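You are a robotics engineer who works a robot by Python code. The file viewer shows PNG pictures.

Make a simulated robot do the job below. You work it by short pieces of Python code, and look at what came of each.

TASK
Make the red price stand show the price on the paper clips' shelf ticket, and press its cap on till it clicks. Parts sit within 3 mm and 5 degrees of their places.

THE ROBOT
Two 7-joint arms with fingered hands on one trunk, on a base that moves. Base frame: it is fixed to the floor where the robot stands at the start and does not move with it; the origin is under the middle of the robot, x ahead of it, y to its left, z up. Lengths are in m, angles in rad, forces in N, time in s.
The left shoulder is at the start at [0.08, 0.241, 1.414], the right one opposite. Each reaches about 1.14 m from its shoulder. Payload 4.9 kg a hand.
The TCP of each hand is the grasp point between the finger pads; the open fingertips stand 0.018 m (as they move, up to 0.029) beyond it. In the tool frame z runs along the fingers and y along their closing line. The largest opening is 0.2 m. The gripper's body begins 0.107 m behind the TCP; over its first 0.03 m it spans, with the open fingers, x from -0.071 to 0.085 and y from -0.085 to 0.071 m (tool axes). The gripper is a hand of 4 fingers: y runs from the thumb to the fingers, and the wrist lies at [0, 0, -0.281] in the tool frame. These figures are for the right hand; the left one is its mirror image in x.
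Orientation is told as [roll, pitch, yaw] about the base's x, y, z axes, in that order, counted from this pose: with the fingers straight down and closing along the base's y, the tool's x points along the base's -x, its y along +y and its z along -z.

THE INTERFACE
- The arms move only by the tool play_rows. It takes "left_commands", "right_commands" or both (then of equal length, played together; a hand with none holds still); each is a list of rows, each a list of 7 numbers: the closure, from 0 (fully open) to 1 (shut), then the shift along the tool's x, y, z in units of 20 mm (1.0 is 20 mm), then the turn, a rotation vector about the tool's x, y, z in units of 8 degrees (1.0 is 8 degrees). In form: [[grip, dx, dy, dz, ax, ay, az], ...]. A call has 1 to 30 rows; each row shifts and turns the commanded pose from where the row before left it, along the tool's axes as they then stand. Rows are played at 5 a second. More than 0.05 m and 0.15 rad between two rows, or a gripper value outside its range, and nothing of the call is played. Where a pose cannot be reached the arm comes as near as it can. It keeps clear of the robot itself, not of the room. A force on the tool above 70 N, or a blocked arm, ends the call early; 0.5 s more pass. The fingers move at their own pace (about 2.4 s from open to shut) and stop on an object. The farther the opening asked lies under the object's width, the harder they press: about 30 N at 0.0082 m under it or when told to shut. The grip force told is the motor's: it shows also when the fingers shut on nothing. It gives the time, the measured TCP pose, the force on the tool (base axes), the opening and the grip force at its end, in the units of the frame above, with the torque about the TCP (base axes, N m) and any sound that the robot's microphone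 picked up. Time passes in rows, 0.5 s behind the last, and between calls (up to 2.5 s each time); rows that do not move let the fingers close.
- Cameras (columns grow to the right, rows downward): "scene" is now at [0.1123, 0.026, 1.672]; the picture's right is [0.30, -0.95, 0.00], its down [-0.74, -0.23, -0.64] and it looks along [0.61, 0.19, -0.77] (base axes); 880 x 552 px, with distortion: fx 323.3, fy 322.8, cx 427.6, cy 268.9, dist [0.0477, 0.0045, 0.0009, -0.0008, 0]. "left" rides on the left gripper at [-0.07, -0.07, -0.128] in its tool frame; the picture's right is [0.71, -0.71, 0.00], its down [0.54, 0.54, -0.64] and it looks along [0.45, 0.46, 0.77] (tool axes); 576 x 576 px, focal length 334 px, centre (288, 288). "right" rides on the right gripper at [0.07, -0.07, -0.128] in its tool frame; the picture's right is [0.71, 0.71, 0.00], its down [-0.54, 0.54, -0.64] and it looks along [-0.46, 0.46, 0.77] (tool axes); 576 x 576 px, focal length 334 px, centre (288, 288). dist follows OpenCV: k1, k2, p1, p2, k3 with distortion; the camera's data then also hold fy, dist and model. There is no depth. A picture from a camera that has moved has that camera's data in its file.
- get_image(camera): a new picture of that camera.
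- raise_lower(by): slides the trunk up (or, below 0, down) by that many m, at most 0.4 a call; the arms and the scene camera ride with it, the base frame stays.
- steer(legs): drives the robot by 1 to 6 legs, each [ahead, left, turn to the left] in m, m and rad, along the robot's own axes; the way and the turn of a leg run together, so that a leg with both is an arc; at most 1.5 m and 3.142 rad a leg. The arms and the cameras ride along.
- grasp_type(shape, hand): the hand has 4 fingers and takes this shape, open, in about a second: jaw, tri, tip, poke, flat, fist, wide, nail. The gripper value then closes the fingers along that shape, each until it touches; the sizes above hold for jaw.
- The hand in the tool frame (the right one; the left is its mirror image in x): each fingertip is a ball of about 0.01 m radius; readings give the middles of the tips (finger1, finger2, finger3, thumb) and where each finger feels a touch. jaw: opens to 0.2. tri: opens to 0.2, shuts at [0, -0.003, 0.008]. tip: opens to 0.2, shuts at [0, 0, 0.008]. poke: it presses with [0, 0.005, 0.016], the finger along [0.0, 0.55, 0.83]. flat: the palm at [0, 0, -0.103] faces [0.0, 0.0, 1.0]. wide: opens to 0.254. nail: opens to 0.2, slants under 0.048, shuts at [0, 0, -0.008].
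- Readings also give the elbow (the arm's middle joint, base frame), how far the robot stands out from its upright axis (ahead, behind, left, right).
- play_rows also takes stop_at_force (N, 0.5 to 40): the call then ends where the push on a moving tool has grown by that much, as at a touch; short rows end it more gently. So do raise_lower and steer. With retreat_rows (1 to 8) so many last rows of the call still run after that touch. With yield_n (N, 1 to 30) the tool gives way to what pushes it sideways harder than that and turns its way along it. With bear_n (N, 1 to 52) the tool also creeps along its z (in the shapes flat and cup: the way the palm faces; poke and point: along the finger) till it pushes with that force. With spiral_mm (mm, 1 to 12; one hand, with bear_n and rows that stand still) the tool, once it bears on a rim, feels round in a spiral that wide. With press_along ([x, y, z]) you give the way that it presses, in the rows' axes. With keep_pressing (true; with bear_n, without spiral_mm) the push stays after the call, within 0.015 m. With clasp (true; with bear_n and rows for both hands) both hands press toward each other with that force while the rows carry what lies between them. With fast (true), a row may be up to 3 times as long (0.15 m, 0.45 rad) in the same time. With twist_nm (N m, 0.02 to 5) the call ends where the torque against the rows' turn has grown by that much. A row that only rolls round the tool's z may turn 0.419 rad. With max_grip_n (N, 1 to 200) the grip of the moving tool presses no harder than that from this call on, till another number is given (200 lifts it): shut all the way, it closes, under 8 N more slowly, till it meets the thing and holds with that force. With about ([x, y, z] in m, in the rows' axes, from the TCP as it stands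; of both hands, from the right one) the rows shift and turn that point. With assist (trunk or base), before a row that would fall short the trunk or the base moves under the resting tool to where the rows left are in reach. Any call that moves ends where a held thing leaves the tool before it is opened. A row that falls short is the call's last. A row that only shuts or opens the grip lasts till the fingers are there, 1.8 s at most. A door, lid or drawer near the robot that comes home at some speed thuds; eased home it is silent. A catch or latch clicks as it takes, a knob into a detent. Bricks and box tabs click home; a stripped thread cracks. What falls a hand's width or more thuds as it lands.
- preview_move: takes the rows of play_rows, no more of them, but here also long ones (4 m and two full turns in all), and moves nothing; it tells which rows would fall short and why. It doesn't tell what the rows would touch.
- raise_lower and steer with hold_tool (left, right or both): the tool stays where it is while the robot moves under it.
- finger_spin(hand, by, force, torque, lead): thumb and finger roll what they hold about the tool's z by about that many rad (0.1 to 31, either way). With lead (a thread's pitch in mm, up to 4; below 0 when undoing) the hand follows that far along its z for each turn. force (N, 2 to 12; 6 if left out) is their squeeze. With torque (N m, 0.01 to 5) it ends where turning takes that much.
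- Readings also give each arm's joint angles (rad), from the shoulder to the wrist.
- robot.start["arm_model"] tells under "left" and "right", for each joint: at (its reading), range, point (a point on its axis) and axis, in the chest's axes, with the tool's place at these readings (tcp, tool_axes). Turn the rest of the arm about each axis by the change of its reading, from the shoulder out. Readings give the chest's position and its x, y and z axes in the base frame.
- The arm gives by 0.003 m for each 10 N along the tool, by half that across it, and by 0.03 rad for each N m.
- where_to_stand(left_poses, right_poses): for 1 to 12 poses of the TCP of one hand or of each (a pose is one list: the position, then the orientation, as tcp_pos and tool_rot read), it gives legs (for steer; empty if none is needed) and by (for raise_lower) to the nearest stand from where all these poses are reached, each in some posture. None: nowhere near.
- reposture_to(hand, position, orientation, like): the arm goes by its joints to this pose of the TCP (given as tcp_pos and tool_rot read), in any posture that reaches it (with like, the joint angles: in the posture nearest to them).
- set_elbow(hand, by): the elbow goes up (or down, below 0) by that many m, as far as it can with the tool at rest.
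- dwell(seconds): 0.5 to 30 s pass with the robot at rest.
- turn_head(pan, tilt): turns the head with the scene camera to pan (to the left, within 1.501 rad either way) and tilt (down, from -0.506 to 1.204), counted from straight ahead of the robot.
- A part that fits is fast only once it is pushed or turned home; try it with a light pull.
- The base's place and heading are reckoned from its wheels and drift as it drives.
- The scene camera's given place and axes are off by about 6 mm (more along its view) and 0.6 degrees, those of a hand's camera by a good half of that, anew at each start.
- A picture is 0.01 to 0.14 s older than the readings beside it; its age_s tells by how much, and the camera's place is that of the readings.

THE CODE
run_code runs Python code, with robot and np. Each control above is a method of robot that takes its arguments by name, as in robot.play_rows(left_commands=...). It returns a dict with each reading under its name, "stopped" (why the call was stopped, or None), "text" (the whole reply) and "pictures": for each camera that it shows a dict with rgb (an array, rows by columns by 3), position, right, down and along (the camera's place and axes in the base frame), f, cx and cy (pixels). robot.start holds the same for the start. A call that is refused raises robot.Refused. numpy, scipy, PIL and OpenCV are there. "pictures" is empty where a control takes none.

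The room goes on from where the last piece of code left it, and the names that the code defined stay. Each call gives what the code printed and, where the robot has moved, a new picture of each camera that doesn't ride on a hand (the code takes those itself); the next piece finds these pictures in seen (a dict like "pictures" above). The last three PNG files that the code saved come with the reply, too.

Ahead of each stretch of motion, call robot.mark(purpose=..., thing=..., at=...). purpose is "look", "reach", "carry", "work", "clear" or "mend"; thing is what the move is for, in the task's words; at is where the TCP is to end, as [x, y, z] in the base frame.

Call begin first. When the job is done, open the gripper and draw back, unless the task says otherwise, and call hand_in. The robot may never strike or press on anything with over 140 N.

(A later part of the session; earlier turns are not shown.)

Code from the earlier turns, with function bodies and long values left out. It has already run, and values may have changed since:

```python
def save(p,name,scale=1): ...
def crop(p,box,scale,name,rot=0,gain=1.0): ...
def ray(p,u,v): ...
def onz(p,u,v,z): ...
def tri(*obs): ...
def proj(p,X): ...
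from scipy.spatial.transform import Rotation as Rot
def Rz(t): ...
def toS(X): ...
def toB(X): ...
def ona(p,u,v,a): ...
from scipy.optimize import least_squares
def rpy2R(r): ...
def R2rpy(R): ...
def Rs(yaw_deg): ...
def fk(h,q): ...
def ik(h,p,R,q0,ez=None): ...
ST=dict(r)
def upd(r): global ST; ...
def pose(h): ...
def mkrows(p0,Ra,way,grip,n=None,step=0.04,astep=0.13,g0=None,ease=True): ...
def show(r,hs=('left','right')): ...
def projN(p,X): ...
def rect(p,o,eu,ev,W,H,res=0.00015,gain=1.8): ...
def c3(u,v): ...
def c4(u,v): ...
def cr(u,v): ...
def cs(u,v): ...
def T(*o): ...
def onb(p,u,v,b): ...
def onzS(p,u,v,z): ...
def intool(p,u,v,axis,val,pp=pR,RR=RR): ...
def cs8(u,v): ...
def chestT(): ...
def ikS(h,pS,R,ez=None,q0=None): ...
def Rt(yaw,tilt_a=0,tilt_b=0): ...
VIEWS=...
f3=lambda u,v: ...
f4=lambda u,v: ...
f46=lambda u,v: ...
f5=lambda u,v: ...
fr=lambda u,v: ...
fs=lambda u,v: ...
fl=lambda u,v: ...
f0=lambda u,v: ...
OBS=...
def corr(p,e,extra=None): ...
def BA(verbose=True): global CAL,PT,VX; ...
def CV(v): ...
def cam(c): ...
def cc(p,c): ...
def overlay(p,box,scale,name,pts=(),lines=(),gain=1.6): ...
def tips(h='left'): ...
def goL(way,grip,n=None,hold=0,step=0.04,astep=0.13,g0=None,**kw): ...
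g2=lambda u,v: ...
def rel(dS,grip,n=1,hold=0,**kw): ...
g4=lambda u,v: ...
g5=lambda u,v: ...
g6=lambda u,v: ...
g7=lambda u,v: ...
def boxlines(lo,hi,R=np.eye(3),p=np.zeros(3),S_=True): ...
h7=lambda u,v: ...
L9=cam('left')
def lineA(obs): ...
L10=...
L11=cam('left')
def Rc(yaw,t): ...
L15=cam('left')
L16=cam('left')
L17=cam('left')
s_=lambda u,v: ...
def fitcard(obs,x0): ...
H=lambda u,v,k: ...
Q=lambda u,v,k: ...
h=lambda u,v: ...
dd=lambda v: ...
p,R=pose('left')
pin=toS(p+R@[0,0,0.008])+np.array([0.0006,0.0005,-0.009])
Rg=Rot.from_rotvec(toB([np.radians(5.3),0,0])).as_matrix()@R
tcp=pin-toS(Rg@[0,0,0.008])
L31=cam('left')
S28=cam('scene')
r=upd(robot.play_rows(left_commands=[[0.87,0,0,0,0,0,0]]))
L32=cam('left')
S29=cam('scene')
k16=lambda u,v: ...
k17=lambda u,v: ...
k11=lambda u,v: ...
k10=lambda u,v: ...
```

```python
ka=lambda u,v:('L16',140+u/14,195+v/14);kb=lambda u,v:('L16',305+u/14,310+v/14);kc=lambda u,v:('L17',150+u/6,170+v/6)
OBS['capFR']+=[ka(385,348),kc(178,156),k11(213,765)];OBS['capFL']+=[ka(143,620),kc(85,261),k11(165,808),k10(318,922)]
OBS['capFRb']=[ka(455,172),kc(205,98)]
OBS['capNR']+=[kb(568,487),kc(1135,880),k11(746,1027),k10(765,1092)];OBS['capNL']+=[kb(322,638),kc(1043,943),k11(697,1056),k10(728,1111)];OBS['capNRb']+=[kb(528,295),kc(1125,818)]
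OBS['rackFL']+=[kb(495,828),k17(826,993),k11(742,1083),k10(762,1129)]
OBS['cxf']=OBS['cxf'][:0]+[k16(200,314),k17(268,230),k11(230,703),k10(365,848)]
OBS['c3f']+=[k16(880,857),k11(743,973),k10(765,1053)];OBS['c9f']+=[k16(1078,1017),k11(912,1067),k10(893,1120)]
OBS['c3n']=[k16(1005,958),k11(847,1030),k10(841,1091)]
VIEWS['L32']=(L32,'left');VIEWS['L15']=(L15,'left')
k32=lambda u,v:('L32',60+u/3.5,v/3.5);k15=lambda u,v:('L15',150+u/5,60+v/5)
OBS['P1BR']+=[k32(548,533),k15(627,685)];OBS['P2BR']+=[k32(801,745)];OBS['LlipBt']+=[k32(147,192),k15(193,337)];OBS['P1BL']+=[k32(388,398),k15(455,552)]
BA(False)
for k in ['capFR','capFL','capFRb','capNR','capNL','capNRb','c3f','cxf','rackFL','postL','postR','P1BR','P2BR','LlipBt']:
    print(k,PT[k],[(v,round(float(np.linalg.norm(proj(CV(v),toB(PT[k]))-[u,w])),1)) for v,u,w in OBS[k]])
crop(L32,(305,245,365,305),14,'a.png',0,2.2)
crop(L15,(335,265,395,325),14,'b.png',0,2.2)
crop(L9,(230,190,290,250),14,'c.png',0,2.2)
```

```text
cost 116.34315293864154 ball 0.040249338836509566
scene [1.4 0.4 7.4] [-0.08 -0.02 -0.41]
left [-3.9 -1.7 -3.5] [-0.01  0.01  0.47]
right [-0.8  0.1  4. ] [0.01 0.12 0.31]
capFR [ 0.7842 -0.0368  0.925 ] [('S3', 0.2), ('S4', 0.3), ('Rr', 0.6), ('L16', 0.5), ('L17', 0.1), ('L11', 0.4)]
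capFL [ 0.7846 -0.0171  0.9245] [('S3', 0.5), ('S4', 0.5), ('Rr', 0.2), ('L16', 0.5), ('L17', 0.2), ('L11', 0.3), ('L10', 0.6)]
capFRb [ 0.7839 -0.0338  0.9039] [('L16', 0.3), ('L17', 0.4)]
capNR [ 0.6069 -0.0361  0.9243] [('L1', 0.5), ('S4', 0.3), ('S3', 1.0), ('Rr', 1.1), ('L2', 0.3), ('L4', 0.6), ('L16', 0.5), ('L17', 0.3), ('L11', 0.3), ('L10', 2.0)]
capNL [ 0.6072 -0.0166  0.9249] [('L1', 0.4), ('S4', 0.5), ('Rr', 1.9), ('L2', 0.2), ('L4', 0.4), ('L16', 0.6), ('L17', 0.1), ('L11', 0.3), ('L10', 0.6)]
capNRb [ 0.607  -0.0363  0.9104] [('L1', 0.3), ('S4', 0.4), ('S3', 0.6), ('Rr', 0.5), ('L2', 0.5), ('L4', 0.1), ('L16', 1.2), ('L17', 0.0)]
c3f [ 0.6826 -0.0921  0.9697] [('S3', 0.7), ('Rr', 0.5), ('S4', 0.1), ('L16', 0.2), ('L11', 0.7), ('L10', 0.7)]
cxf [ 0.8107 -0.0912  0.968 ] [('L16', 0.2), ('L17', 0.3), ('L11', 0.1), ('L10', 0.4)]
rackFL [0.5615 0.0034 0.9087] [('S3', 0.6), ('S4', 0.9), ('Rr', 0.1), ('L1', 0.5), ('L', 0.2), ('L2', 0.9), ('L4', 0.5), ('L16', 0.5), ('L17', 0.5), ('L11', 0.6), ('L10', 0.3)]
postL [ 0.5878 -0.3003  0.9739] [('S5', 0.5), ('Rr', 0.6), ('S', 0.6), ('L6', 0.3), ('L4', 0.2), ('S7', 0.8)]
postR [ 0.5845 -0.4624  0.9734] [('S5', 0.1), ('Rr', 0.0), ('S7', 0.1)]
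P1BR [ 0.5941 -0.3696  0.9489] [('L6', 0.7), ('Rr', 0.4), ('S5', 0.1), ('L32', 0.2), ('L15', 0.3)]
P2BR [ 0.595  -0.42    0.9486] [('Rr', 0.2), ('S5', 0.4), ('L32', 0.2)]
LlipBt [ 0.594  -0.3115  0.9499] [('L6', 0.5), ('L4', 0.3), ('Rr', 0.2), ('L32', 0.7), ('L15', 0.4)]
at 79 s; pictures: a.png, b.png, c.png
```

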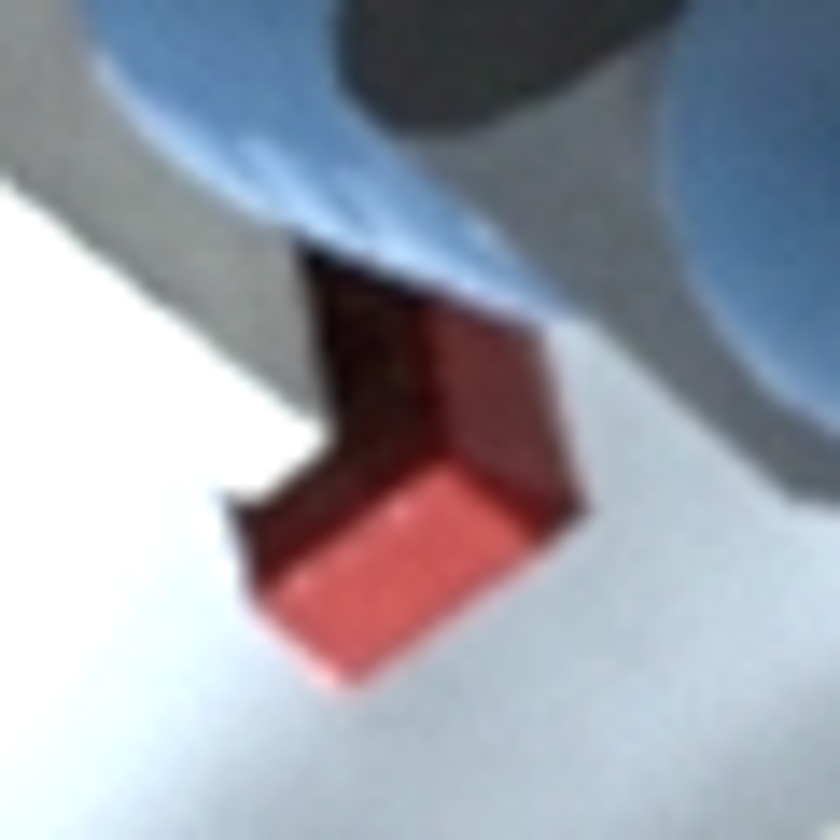

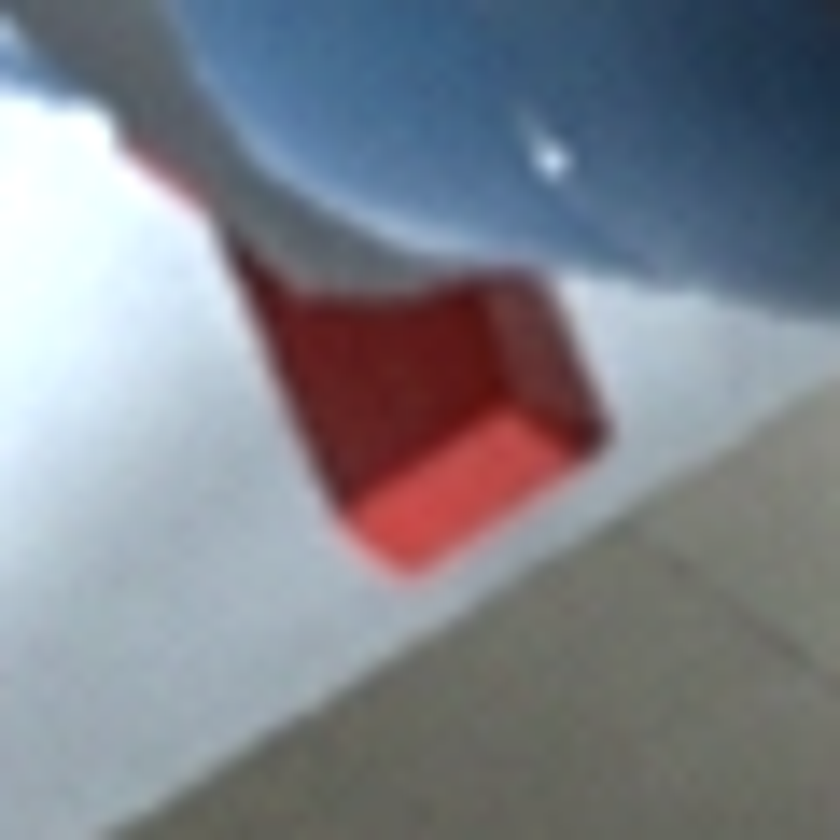

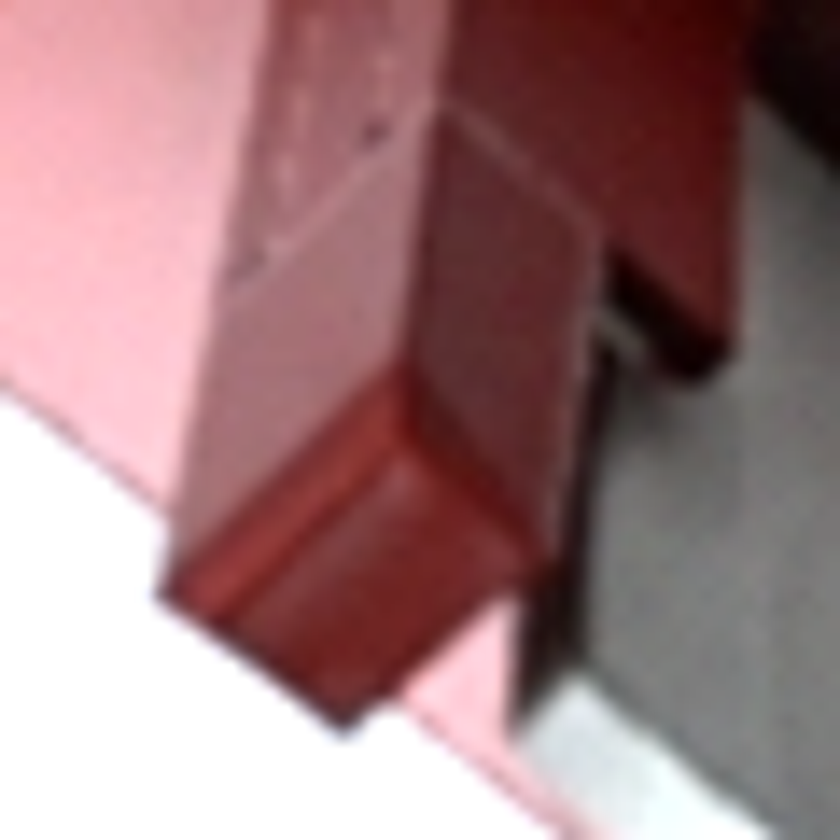

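```python
robot.mark(purpose='reach',thing="price stand's cap",at=toB([0.7005,-0.0267,0.9285]).tolist())
goL([([0.588,-0.42,1.012],Rc(90,0)),([0.595,-0.25,1.016],Rc(55,0)),([0.60,-0.163,1.016],Rc(25,0)),([0.64,-0.07,1.008],Rc(3,0)),([0.695,-0.030,0.985],Rc(-0.2,0)),([0.7005,-0.0267,0.955],Rc(-0.2,0))],0.83,step=0.03,astep=0.14)
print([toS(t) for t in tips()])
L33=cam('left');stL33=dict(ST);S30=cam('scene')
overlay(cc(L33,'left'),(0,0,576,576),2.2,'a.png',pts=[toB(PT[k]) for k in ['c3f','c3n','cxf','capFR','capFL','capNL','capNR','rackFL']],gain=2)
crop(S30,(440,255,580,335),10,'b.png',0,2)
```

```text
stopped None t 83.2
left tcpS [ 0.7018 -0.0282  0.9541] rpyS [ 0.11  0.11 -0.18] F [ 0.3 -0.5  0.5] M [-0.01  0.03  0.02] w 0.0331 gf 0.1 elbowS [0.5849 0.3645 1.1612] q [1.155, 1.768, -1.326, 1.923, -1.3, 1.726, -0.187]
   left joints allow a turn about the tool's z of [2.793, -2.793]
[array([ 0.8468, -0.0287,  0.9667]), array([ 0.7017, -0.0016,  0.9468]), array([ 0.5562, -0.0285,  0.9662]), array([ 0.7013, -0.0549,  0.9455])]
at 83 s; pictures: scene, a.png, b.png
```

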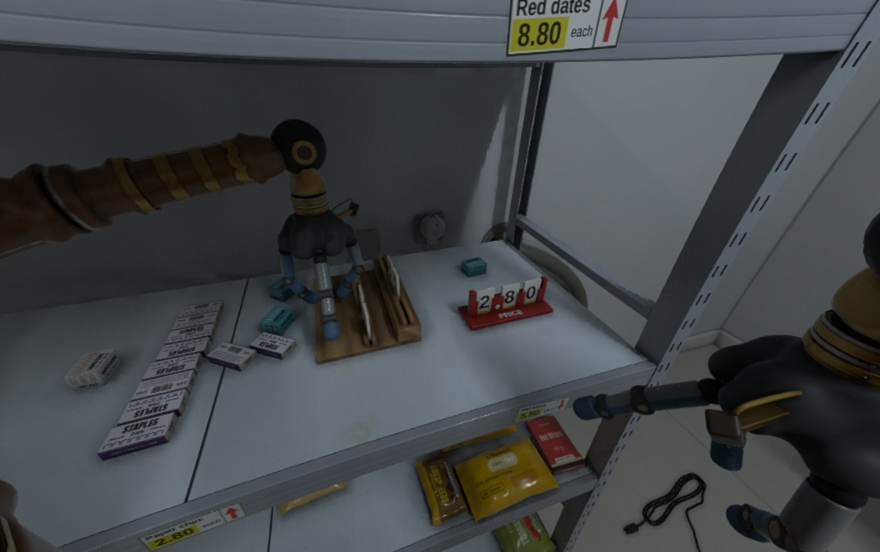

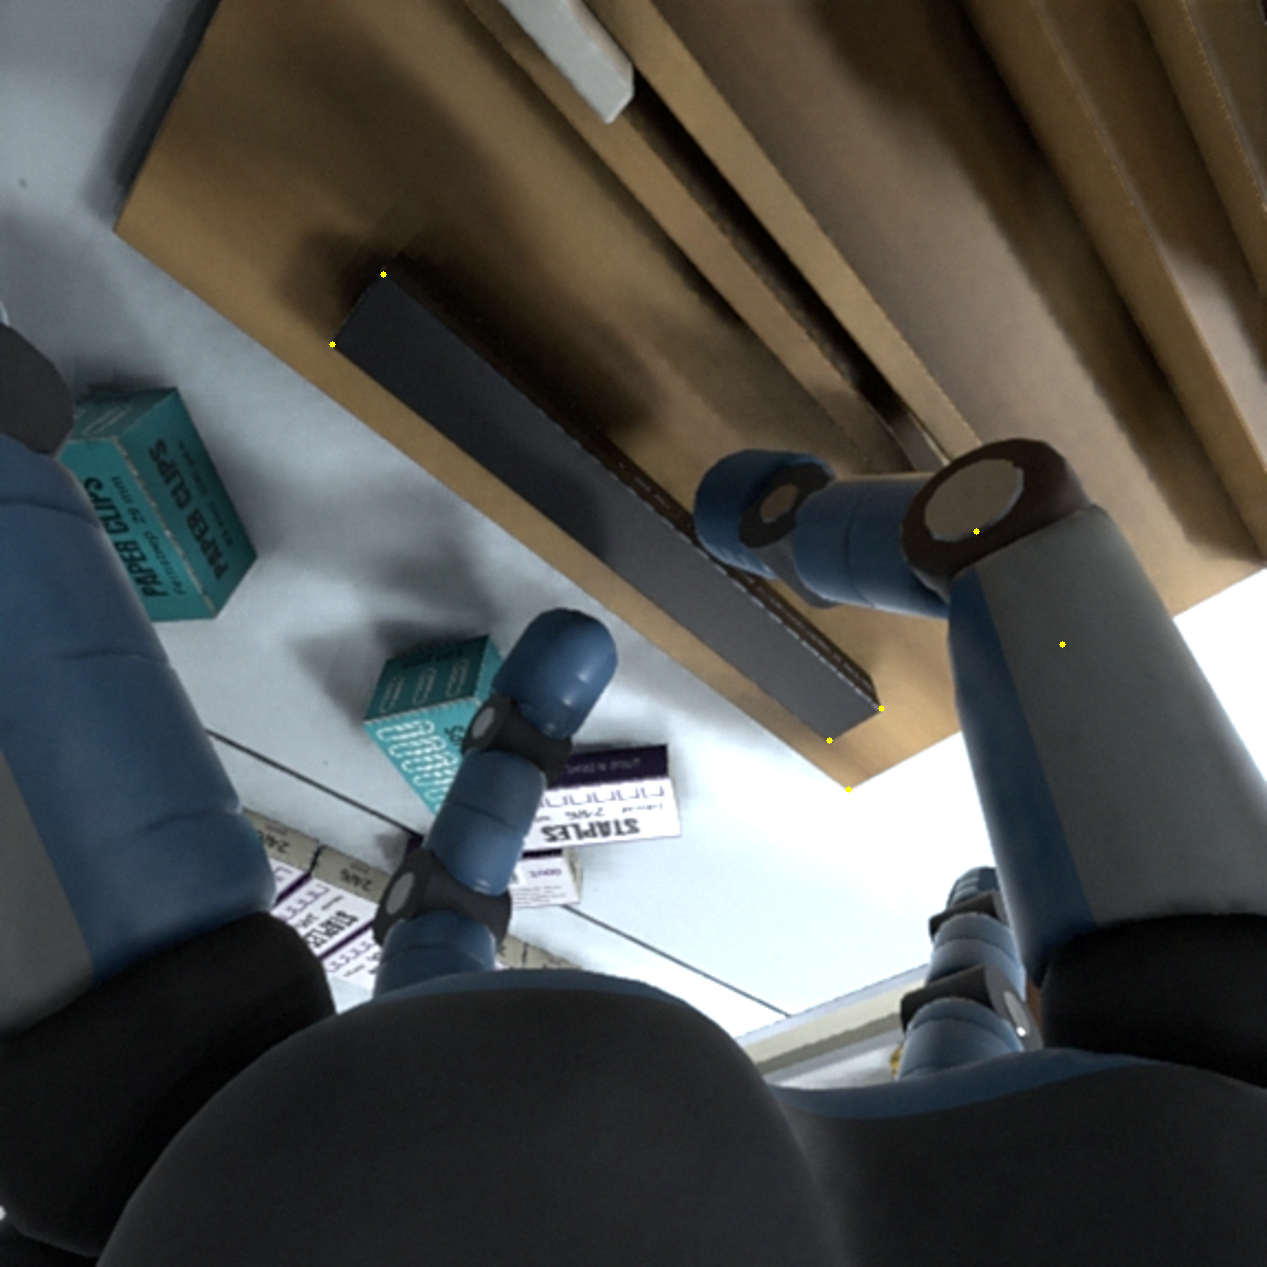

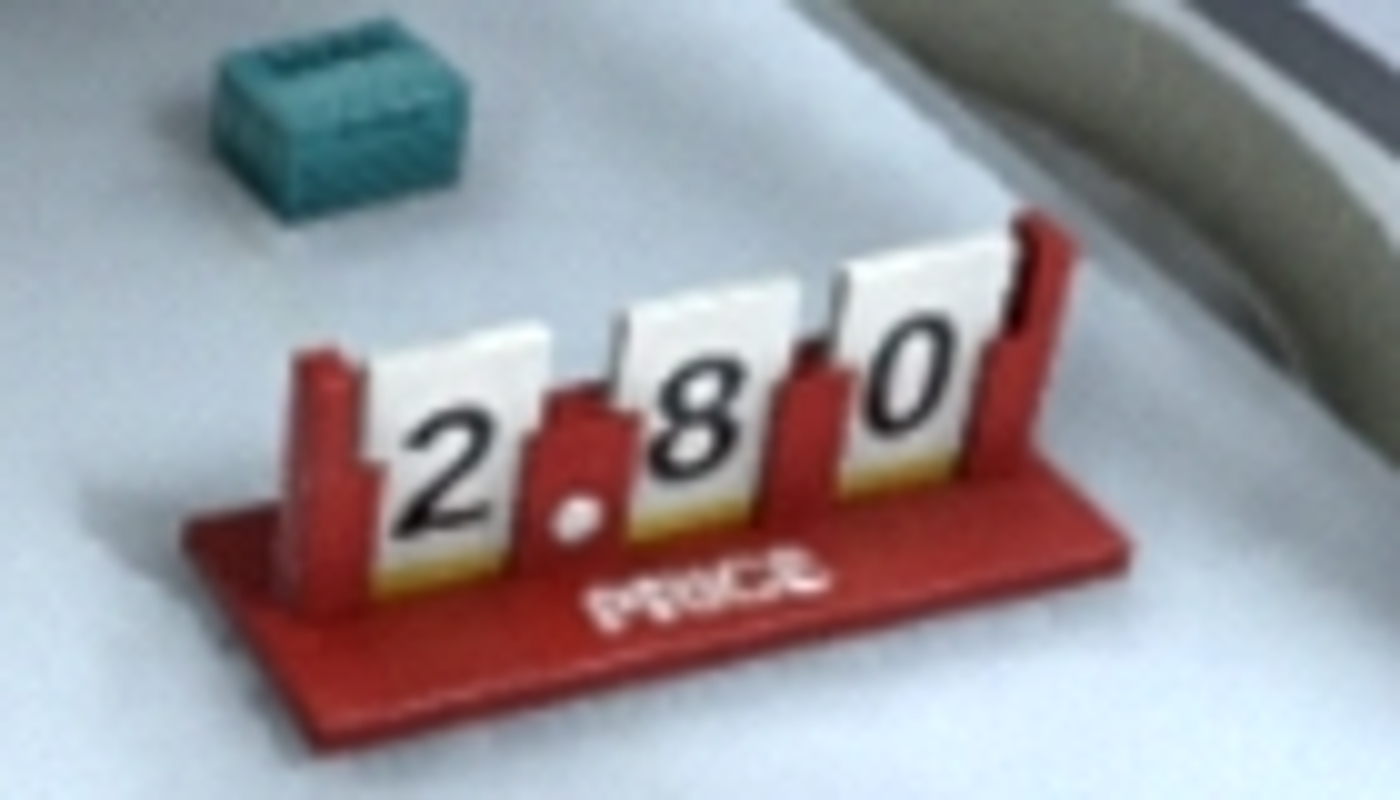

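```python
p,R=pose('left')
dd=lambda v:(R.T@toB(v)/0.02).tolist()+[0,0,0]
rows=[[0.84]+dd([-0.0008,0.0015,-0.005])]+[[0.84]+dd([0,0,-0.005])]*4
r=upd(robot.play_rows(left_commands=rows,stop_at_force=3));show(r,('left',));print([toS(t) for t in tips()])
if ST['left_tcp_pos'][2]<0.9315:
    r=upd(robot.play_rows(left_commands=[[1,0,0,0,0,0,0]],max_grip_n=20));show(r,('left',));print(ST['left_fingertips'])
L34=cam('left');stL34=dict(ST)
overlay(cc(L34,'left'),(100,60,460,420),3.5,'a.png',pts=[toB(PT[k]) for k in ['c3f','capFR','capFL','capNL','capNR','rackFL']],gain=2.2)
```

```text
stopped None t 84.7
left tcpS [ 0.7001 -0.0245  0.9285] rpyS [ 0.11  0.11 -0.18] F [ 0.4 -0.4  1.1] M [-0.04  0.04  0.03] w 0.0312 gf 0.0 elbowS [0.5861 0.3704 1.1495] q [1.168, 1.742, -1.356, 1.951, -1.332, 1.702, -0.182]
   left_touch [None, None, None, [-0.0009, -0.0274, 0.0201]]
   left joints allow a turn about the tool's z of [2.793, -3.316]
[array([ 0.8451, -0.025 ,  0.9411]), array([0.6999, 0.0021, 0.9212]), array([ 0.5545, -0.0247,  0.9406]), array([ 0.699 , -0.0509,  0.9204])]
stopped None t 86.2
left tcpS [ 0.7001 -0.0258  0.9285] rpyS [ 0.11  0.11 -0.18] F [ 0.1 -0.7  0.2] M [ 0.   -0.01  0.03] w 0.0175 gf 19.8 elbowS [0.5857 0.3701 1.1496] q [1.166, 1.742, -1.358, 1.951, -1.333, 1.702, -0.182]
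   left_mean force [0.45, -0.34, 1.33]
   left_touch [None, [0.0002, 0.0123, 0.0076], None, [0.0005, -0.0088, 0.0072]]
   right_mean force [0.04, 0.34, -0.03]
   left joints allow a turn about the tool's z of [2.793, -3.316]
[[-0.131, -0.0004, -0.0027], [0.0, 0.0172, 0.0076], [0.1304, 0.0, -0.0008], [0.0011, -0.017, 0.0061]]
at 86 s; pictures: scene, a.png
```

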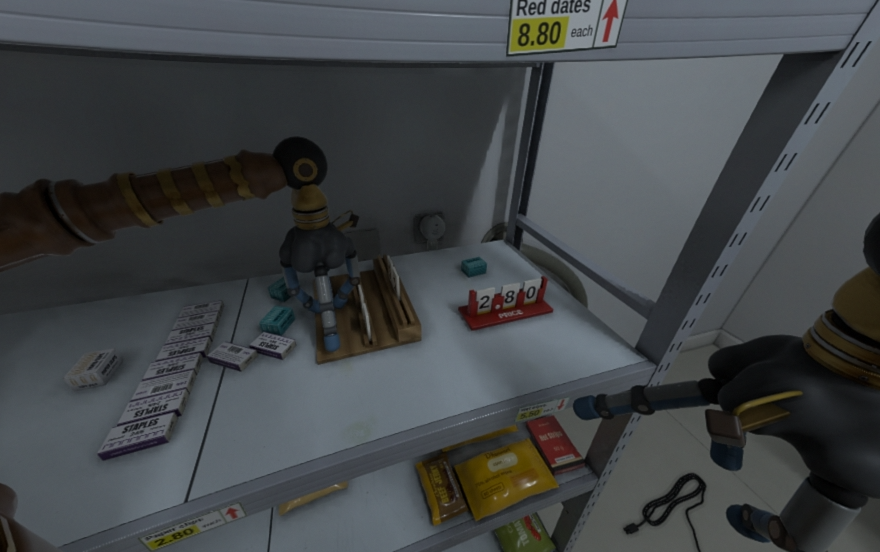

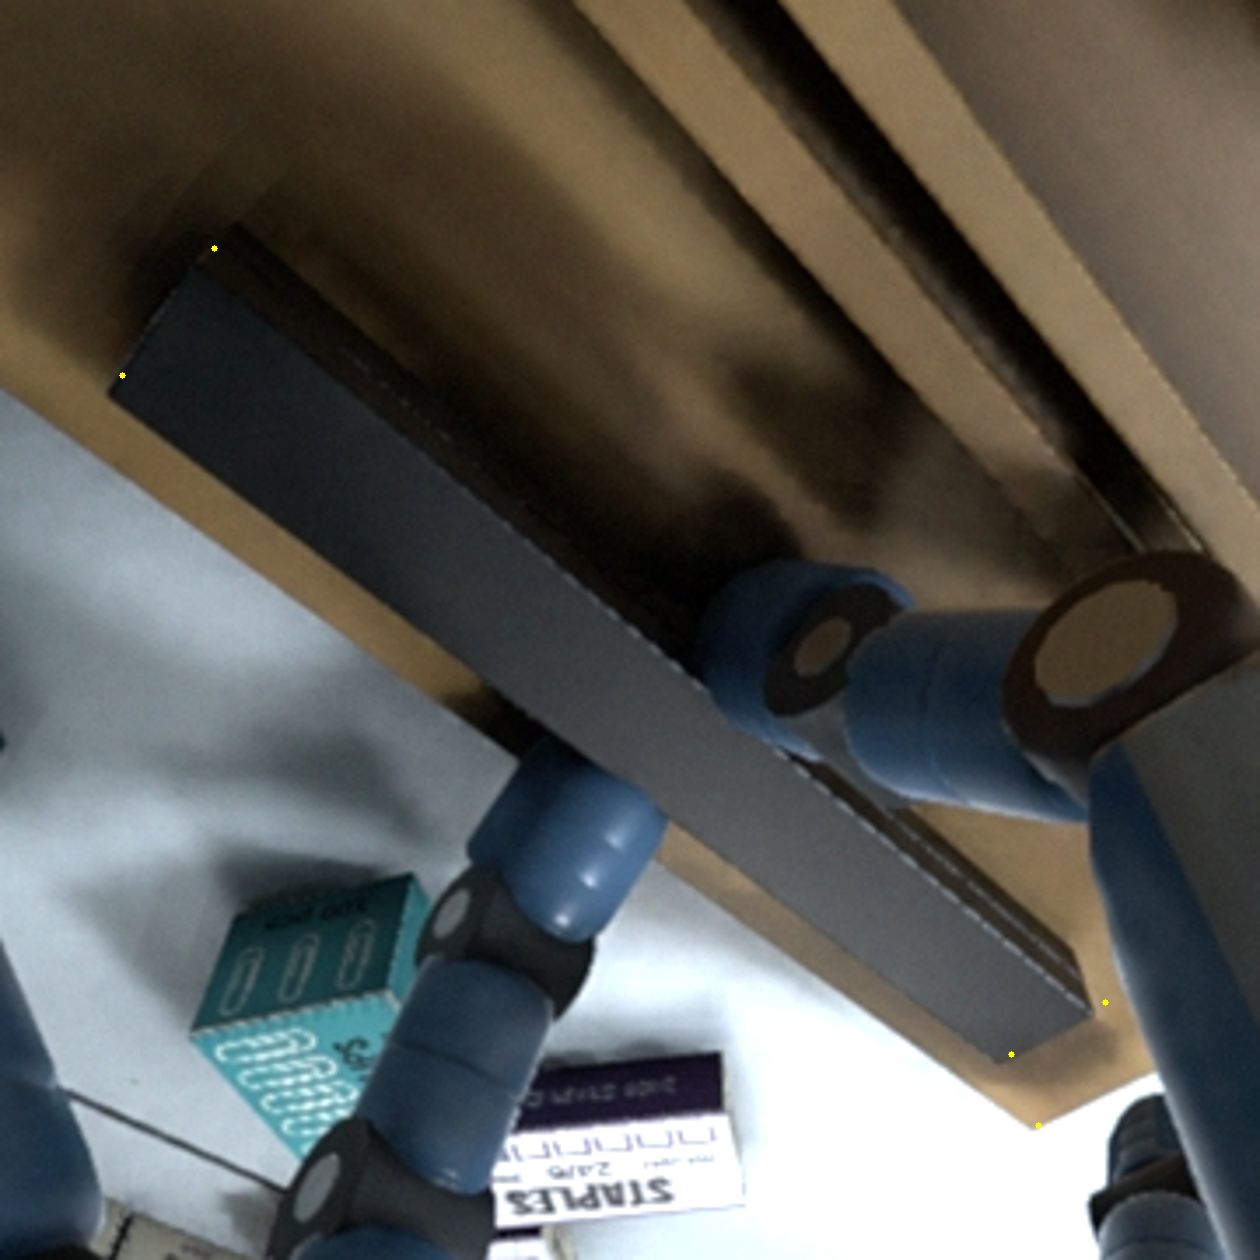

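```python
robot.mark(purpose='carry',thing="price stand's cap",at=toB([0.588,-0.3765,1.003]).tolist())
goL([([0.7005,-0.0255,0.96],Rc(-0.2,0)),([0.695,-0.025,1.003],Rc(-0.2,0))],1.0,step=0.015)
print(ST['left_fingertips'])
L35=cam('left');stL35=dict(ST)
crop(L35,(100,60,460,420),3.5,'a.png',0,2.2)
```

```text
stopped None t 87.9
left tcpS [ 0.6937 -0.0246  1.0036] rpyS [ 0.11  0.   -0.18] F [ 0.1 -0.1 -0.1] M [ 0.   -0.01  0.02] w 0.0175 gf 20.1 elbowS [0.5763 0.3629 1.1898] q [1.162, 1.829, -1.257, 1.894, -1.222, 1.775, -0.19]
   left_touch [None, [-0.0006, 0.0107, 0.0064], None, [-0.0003, -0.0102, 0.008]]
   left joints allow a turn about the tool's z of [2.793, -2.094]
[[-0.1151, 0.0002, 0.0058], [0.0, 0.0172, 0.0076], [0.1151, 0.0003, 0.0065], [0.0011, -0.017, 0.0061]]
at 88 s; pictures: scene, a.png
```

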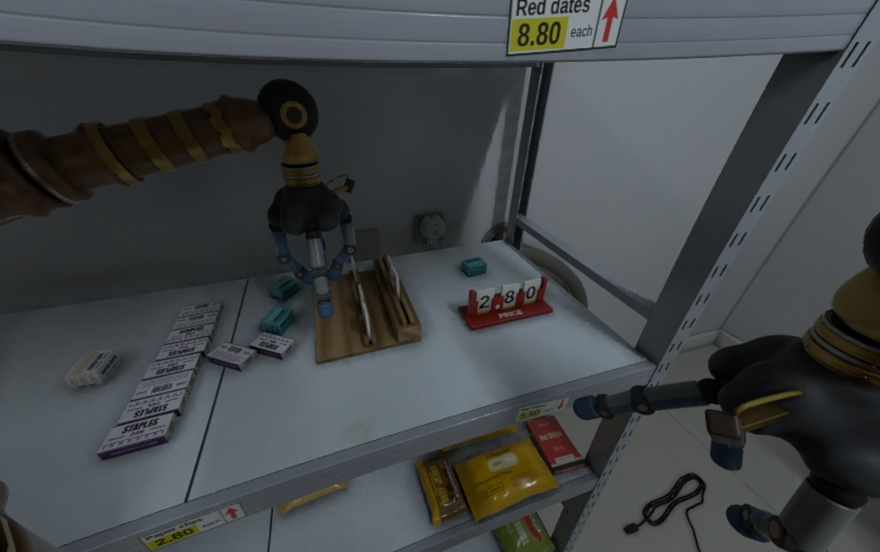

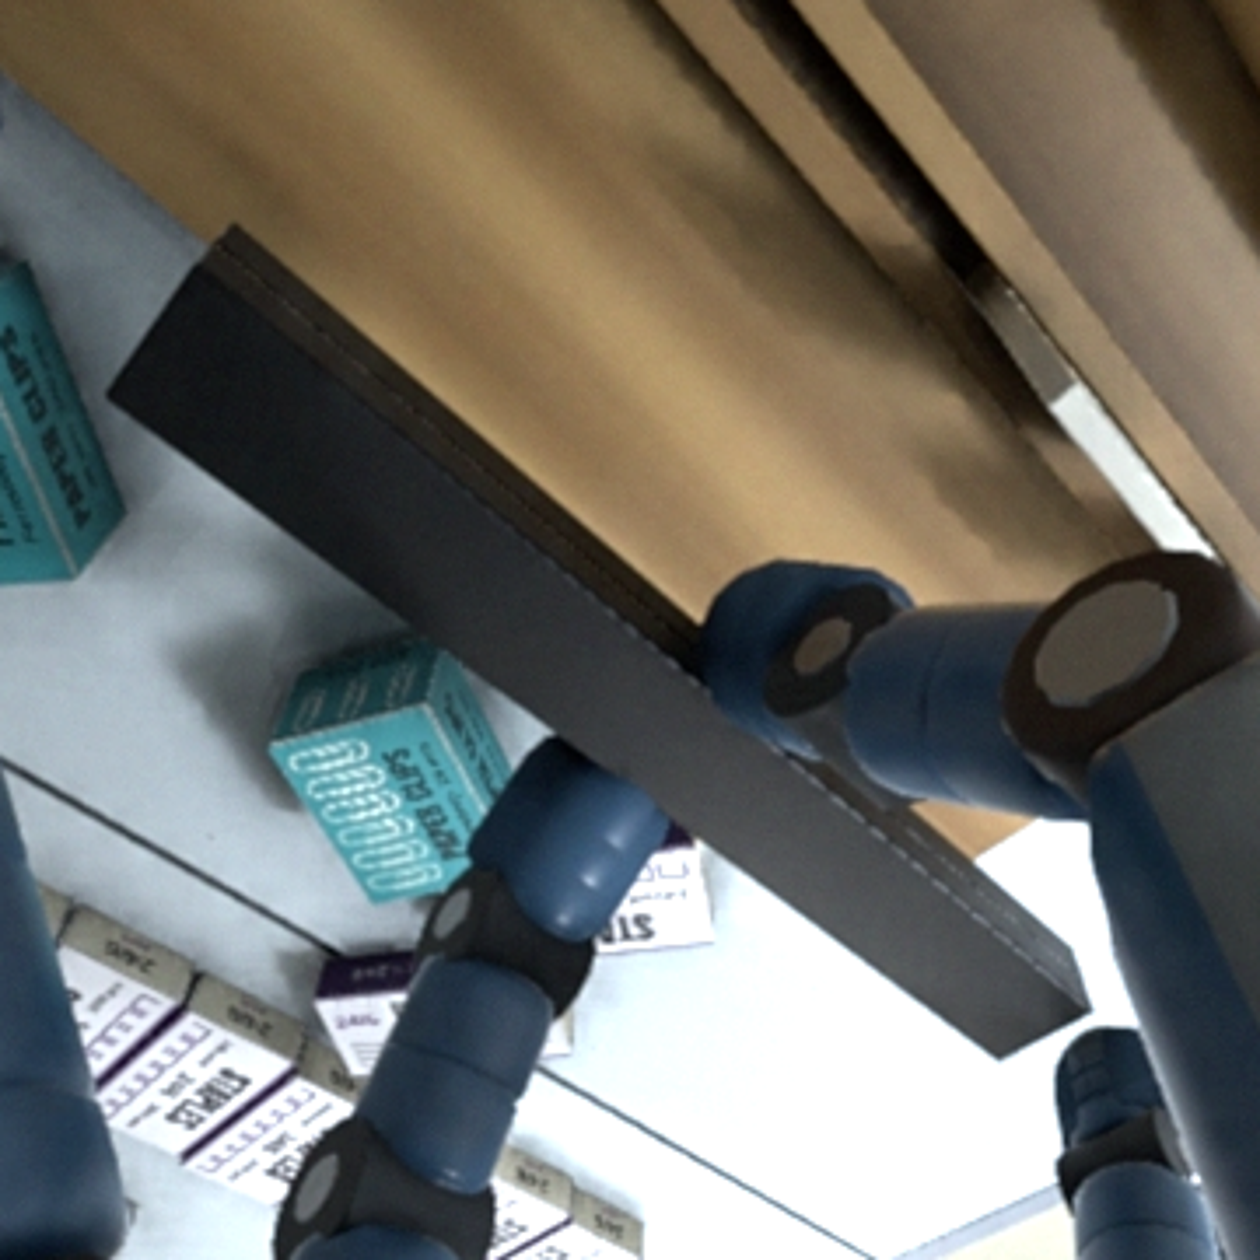

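```python
p35,R35=pose('left');cl=cc(L35,'left')
CAPT={}
for nm,u,v,z in [('FR',198,265,0.0038),('FL',106,393,0.0038),('NR',1092,1010,0.0038),('NL',1000,1061,0.0038),('FRb',236,222,0.019),('NRb',1074,951,0.019)]:
    CAPT[nm]=intool(cl,100+u/3.5,60+v/3.5,2,z,p35,R35);print(nm,CAPT[nm])
off=(CAPT['FR']+CAPT['FL']+CAPT['NR']+CAPT['NL'])/4;print('centre',off)
tgt=np.array([0.5878,-0.381,0])-toS(Rc(90,0)@off);tgt[2]=1.001;print(tgt)
robot.mark(purpose='carry',thing="price stand's cap",at=toB(tgt).tolist())
goL([([0.64,-0.028,1.005],Rc(42,0)),([0.592,-0.06,1.005],Rc(84,0)),([0.583,-0.12,1.005],Rc(90,0)),([0.584,-0.22,1.005],Rc(90,0)),([tgt[0],-0.35,1.004],Rc(90,0)),(tgt,Rc(90,0))],1.0,step=0.028,astep=0.13)
L36=cam('left');stL36=dict(ST);S31=cam('scene')
crop(L36,(100,60,460,420),3.5,'a.png',0,1.8)
crop(S31,(440,240,590,335),10,'b.png',0,2)
```

```text
FR [-0.0855 -0.0093  0.0038]
FL [-0.0858  0.0108  0.0038]
NR [ 0.0936 -0.0094  0.0038]
NL [0.0942 0.0106 0.0038]
FRb [-0.0858 -0.0098  0.019 ]
NRb [ 0.0953 -0.0095  0.019 ]
centre [0.0041 0.0007 0.0038]
[ 0.5885 -0.3769  1.001 ]
stopped None t 93.8
left tcpS [ 0.5888 -0.3749  1.0031] rpyS [ 0.17  0.23 90.06] F [-0.6 -0.1  0.2] M [-0.03 -0.06 -0.01] w 0.0175 gf 19.9 elbowS [0.5983 0.0395 1.2305] q [0.389, 1.948, -1.501, 1.477, -1.201, 1.662, 1.695]
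   left_touch [None, [-0.0002, 0.0105, 0.0074], None, [0.0003, -0.01, 0.0074]]
   left joints allow a turn about the tool's z of [4.712, -1.396]
at 94 s; pictures: scene, a.png, b.png
```

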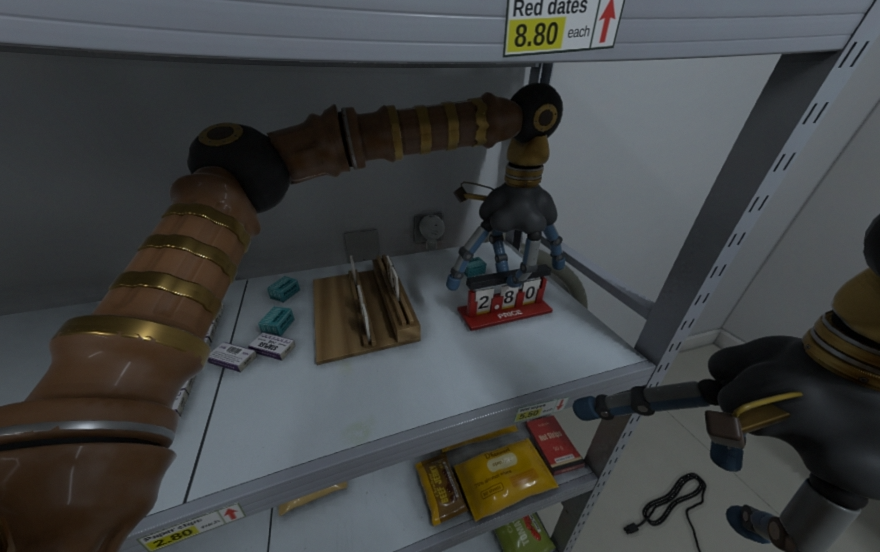

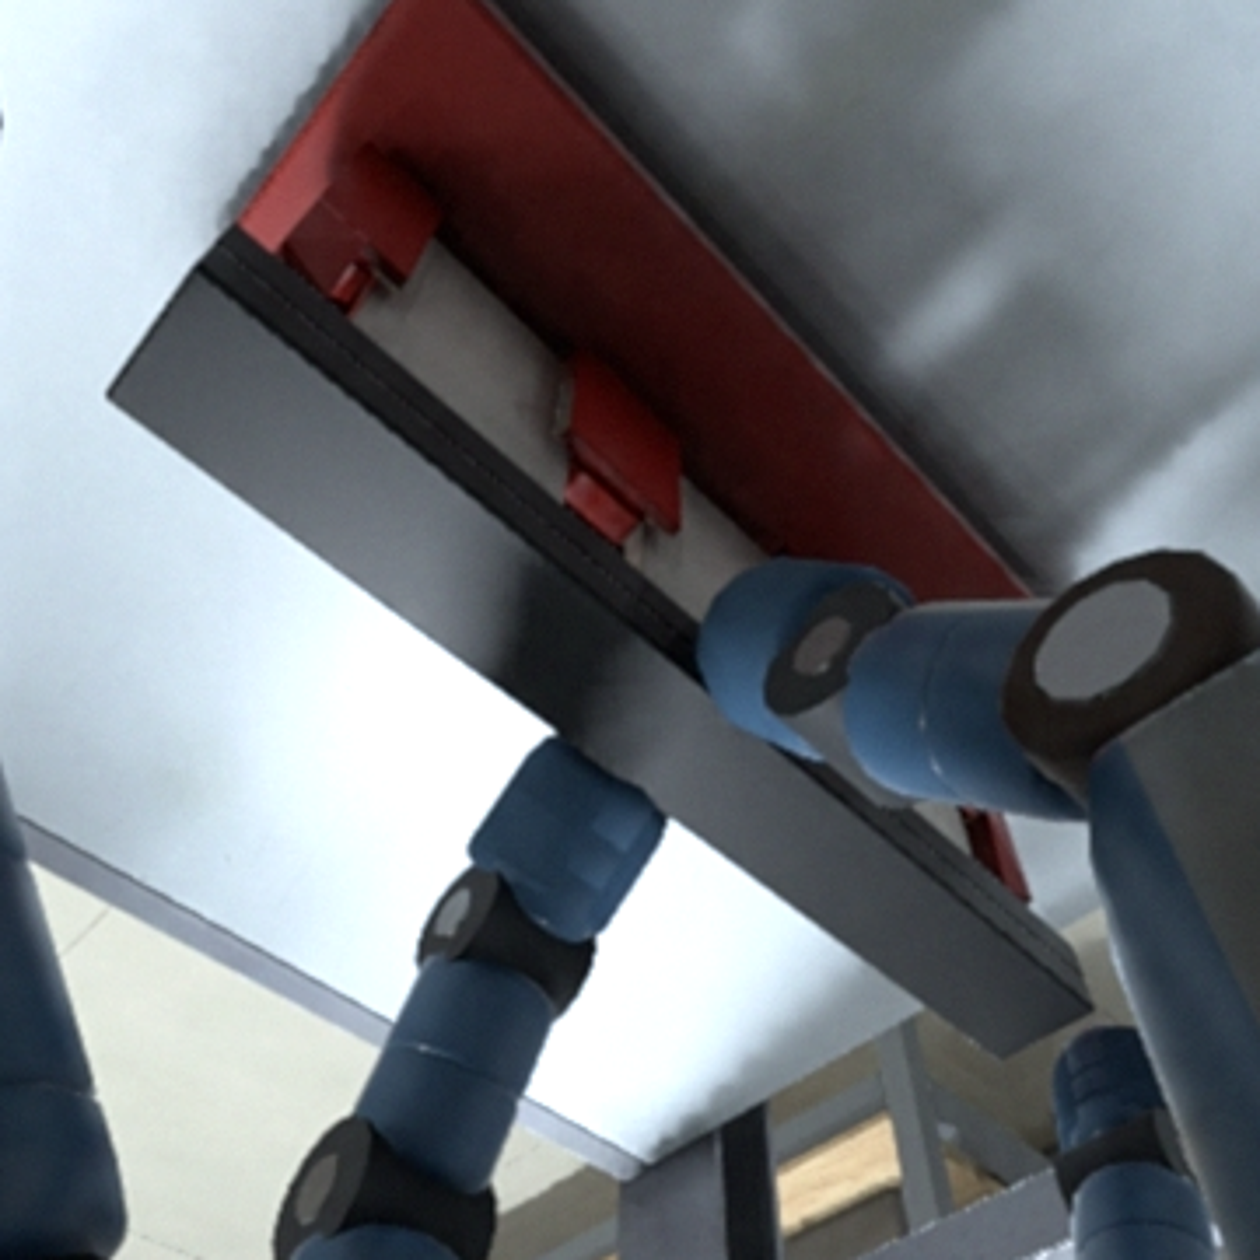

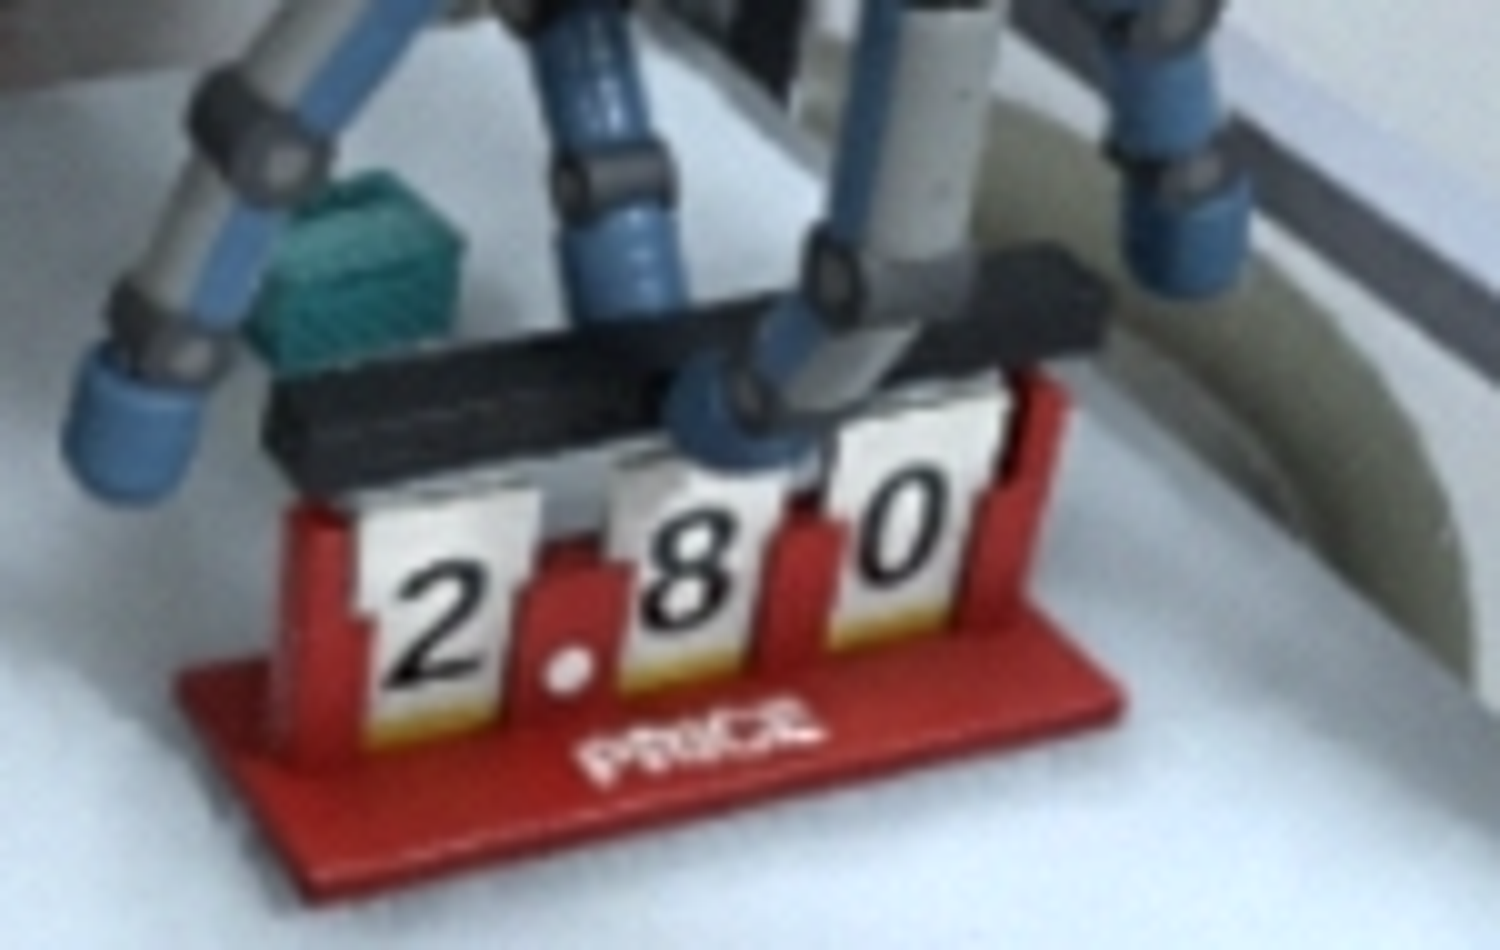

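```python
VIEWS['L36']=(L36,'left');VIEWS['L9']=(L9,'left')
k36=lambda u,v:('L36',100+u/3.5,60+v/3.5)
crop(L36,(150,95,230,175),12,'a.png',0,2.6)
crop(L36,(360,290,430,370),12,'b.png',0,2.6)
OBS['RpostBR']=[('L32',305+592/14,245+510/14),('L15',335+615/14,265+435/14),k36(1031,898)]
OBS['LpostBL']=[('L9',230+400/14,190+365/14),g6(413,635),g5(900,345),k36(282,247)]
OBS['LpostFL']=[('L9',230+155/14,190+595/14),g6(290,752),g5(988,562)]
OBS['LlipBt']+=[k36(406,283),('L9',230+735/14,190+360/14)];OBS['P1BR']+=[k36(681,526)];OBS['LfootB']+=[k36(368,143)]
BA(False)
for k in ['RpostBR','LpostBL','LpostFL','LlipBt','P1BR','LfootB','capFR','capNR','capFL','capNL','capNRb']:
    print(k,PT[k],[(v,round(float(np.linalg.norm(proj(CV(v),toB(PT[k]))-[u,w])),1)) for v,u,w in OBS[k]])
cl=CV('L36');cS=cc(S31,'scene')
def fitbox(obs,half,x0):
    half=np.array(half)
    P=lambda x,k:x[:3]+Rot.from_rotvec(x[3:]).as_matrix()@(np.array(k)*half)
    res=lambda x:np.concatenate([(proj(c,toB(P(x,k)))-[u,v])/sg for c,u,v,k,sg in obs])
    s=least_squares(res,x0,x_scale=[.001]*3+[.02]*3);print('res',np.round(s.fun,1));return s.x,lambda k:P(s.x,k)
H=lambda u,v,k:(cl,100+u/3.5,60+v/3.5,k,0.5)
Q=lambda u,v,k:(cS,440+u/10,240+v/10,k,1.0)
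x,bp=fitbox([H(198,265,(1,1,1)),H(106,394,(-1,1,1)),H(1094,1009,(1,-1,1)),H(1002,1060,(-1,-1,1)),H(236,222,(1,1,-1)),H(1075,951,(1,-1,-1)),Q(303,496,(-1,1,-1)),Q(1103,347,(-1,-1,-1)),Q(272,382,(1,1,1)),Q(1052,240,(1,-1,1))],[0.0098,0.0887,0.0075],np.array([0.588,-0.38,0.992,0,0,0]))
print(x[:3],np.degrees(x[3:]),[bp(k) for k in [(1,1,-1),(1,-1,-1)]])
print('scene posts',ona(cS,440+287/10,240+515/10,0.581),ona(cS,440+1073/10,240+395/10,0.581))
```

```text
cost 126.88945239228744 ball 0.040233330028883754
scene [1.5 0.3 7.5] [-0.08 -0.05 -0.39]
left [-4.2 -1.8 -3.5] [-0.04 -0.01  0.45]
right [-0.8  0.2  4.3] [0.   0.14 0.33]
RpostBR [ 0.5945 -0.4678  0.9701] [('L32', 0.5), ('L15', 0.5), ('L36', 0.5)]
LpostBL [ 0.5941 -0.2959  0.9705] [('L9', 0.3), ('L6', 0.3), ('L4', 0.2), ('L36', 0.4)]
LpostFL [ 0.5812 -0.2953  0.971 ] [('L9', 0.3), ('L6', 0.3), ('L4', 0.4)]
LlipBt [ 0.5942 -0.3113  0.9496] [('L6', 0.6), ('L4', 0.4), ('Rr', 0.2), ('L32', 0.7), ('L15', 0.5), ('L36', 0.3), ('L9', 0.0)]
P1BR [ 0.5944 -0.3694  0.9485] [('L6', 0.7), ('Rr', 0.4), ('S5', 0.1), ('L32', 0.4), ('L15', 0.2), ('L36', 0.5)]
LfootB [ 0.5942 -0.2958  0.9122] [('L6', 0.4), ('L4', 0.9), ('L36', 0.6)]
capFR [ 0.7845 -0.0365  0.9249] [('S3', 0.2), ('S4', 0.3), ('Rr', 0.5), ('L16', 0.5), ('L17', 0.1), ('L11', 0.4)]
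capNR [ 0.6072 -0.0359  0.9243] [('L1', 0.5), ('S4', 0.3), ('S3', 1.0), ('Rr', 1.1), ('L2', 0.3), ('L4', 0.6), ('L16', 0.5), ('L17', 0.3), ('L11', 0.3), ('L10', 2.0)]
capFL [ 0.7849 -0.0169  0.9244] [('S3', 0.5), ('S4', 0.5), ('Rr', 0.2), ('L16', 0.5), ('L17', 0.2), ('L11', 0.3), ('L10', 0.6)]
capNL [ 0.6074 -0.0163  0.9249] [('L1', 0.4), ('S4', 0.5), ('Rr', 1.9), ('L2', 0.2), ('L4', 0.3), ('L16', 0.6), ('L17', 0.1), ('L11', 0.3), ('L10', 0.6)]
capNRb [ 0.6072 -0.0361  0.9104] [('L1', 0.3), ('S4', 0.4), ('S3', 0.6), ('Rr', 0.5), ('L2', 0.5), ('L4', 0.1), ('L16', 1.2), ('L17', 0.0)]
res [-0.5 -0.2  0.8 -0.5  0.9  1.8 -0.1 -0.1 -0.1  0.9 -1.1 -1.8 -0.1 -0.3
 -0.9 -0.4 -0.6 -0.9 -0.  -0.7]
[ 0.5887 -0.3797  0.9931] [ 0.2782 -0.8105 -0.0767] [array([ 0.5987, -0.291 ,  0.9862]), array([ 0.5984, -0.4684,  0.9853])]
scene posts [ 0.581  -0.2892  0.9797] [ 0.581 -0.468  0.971]
at 94 s; pictures: a.png, b.png
```

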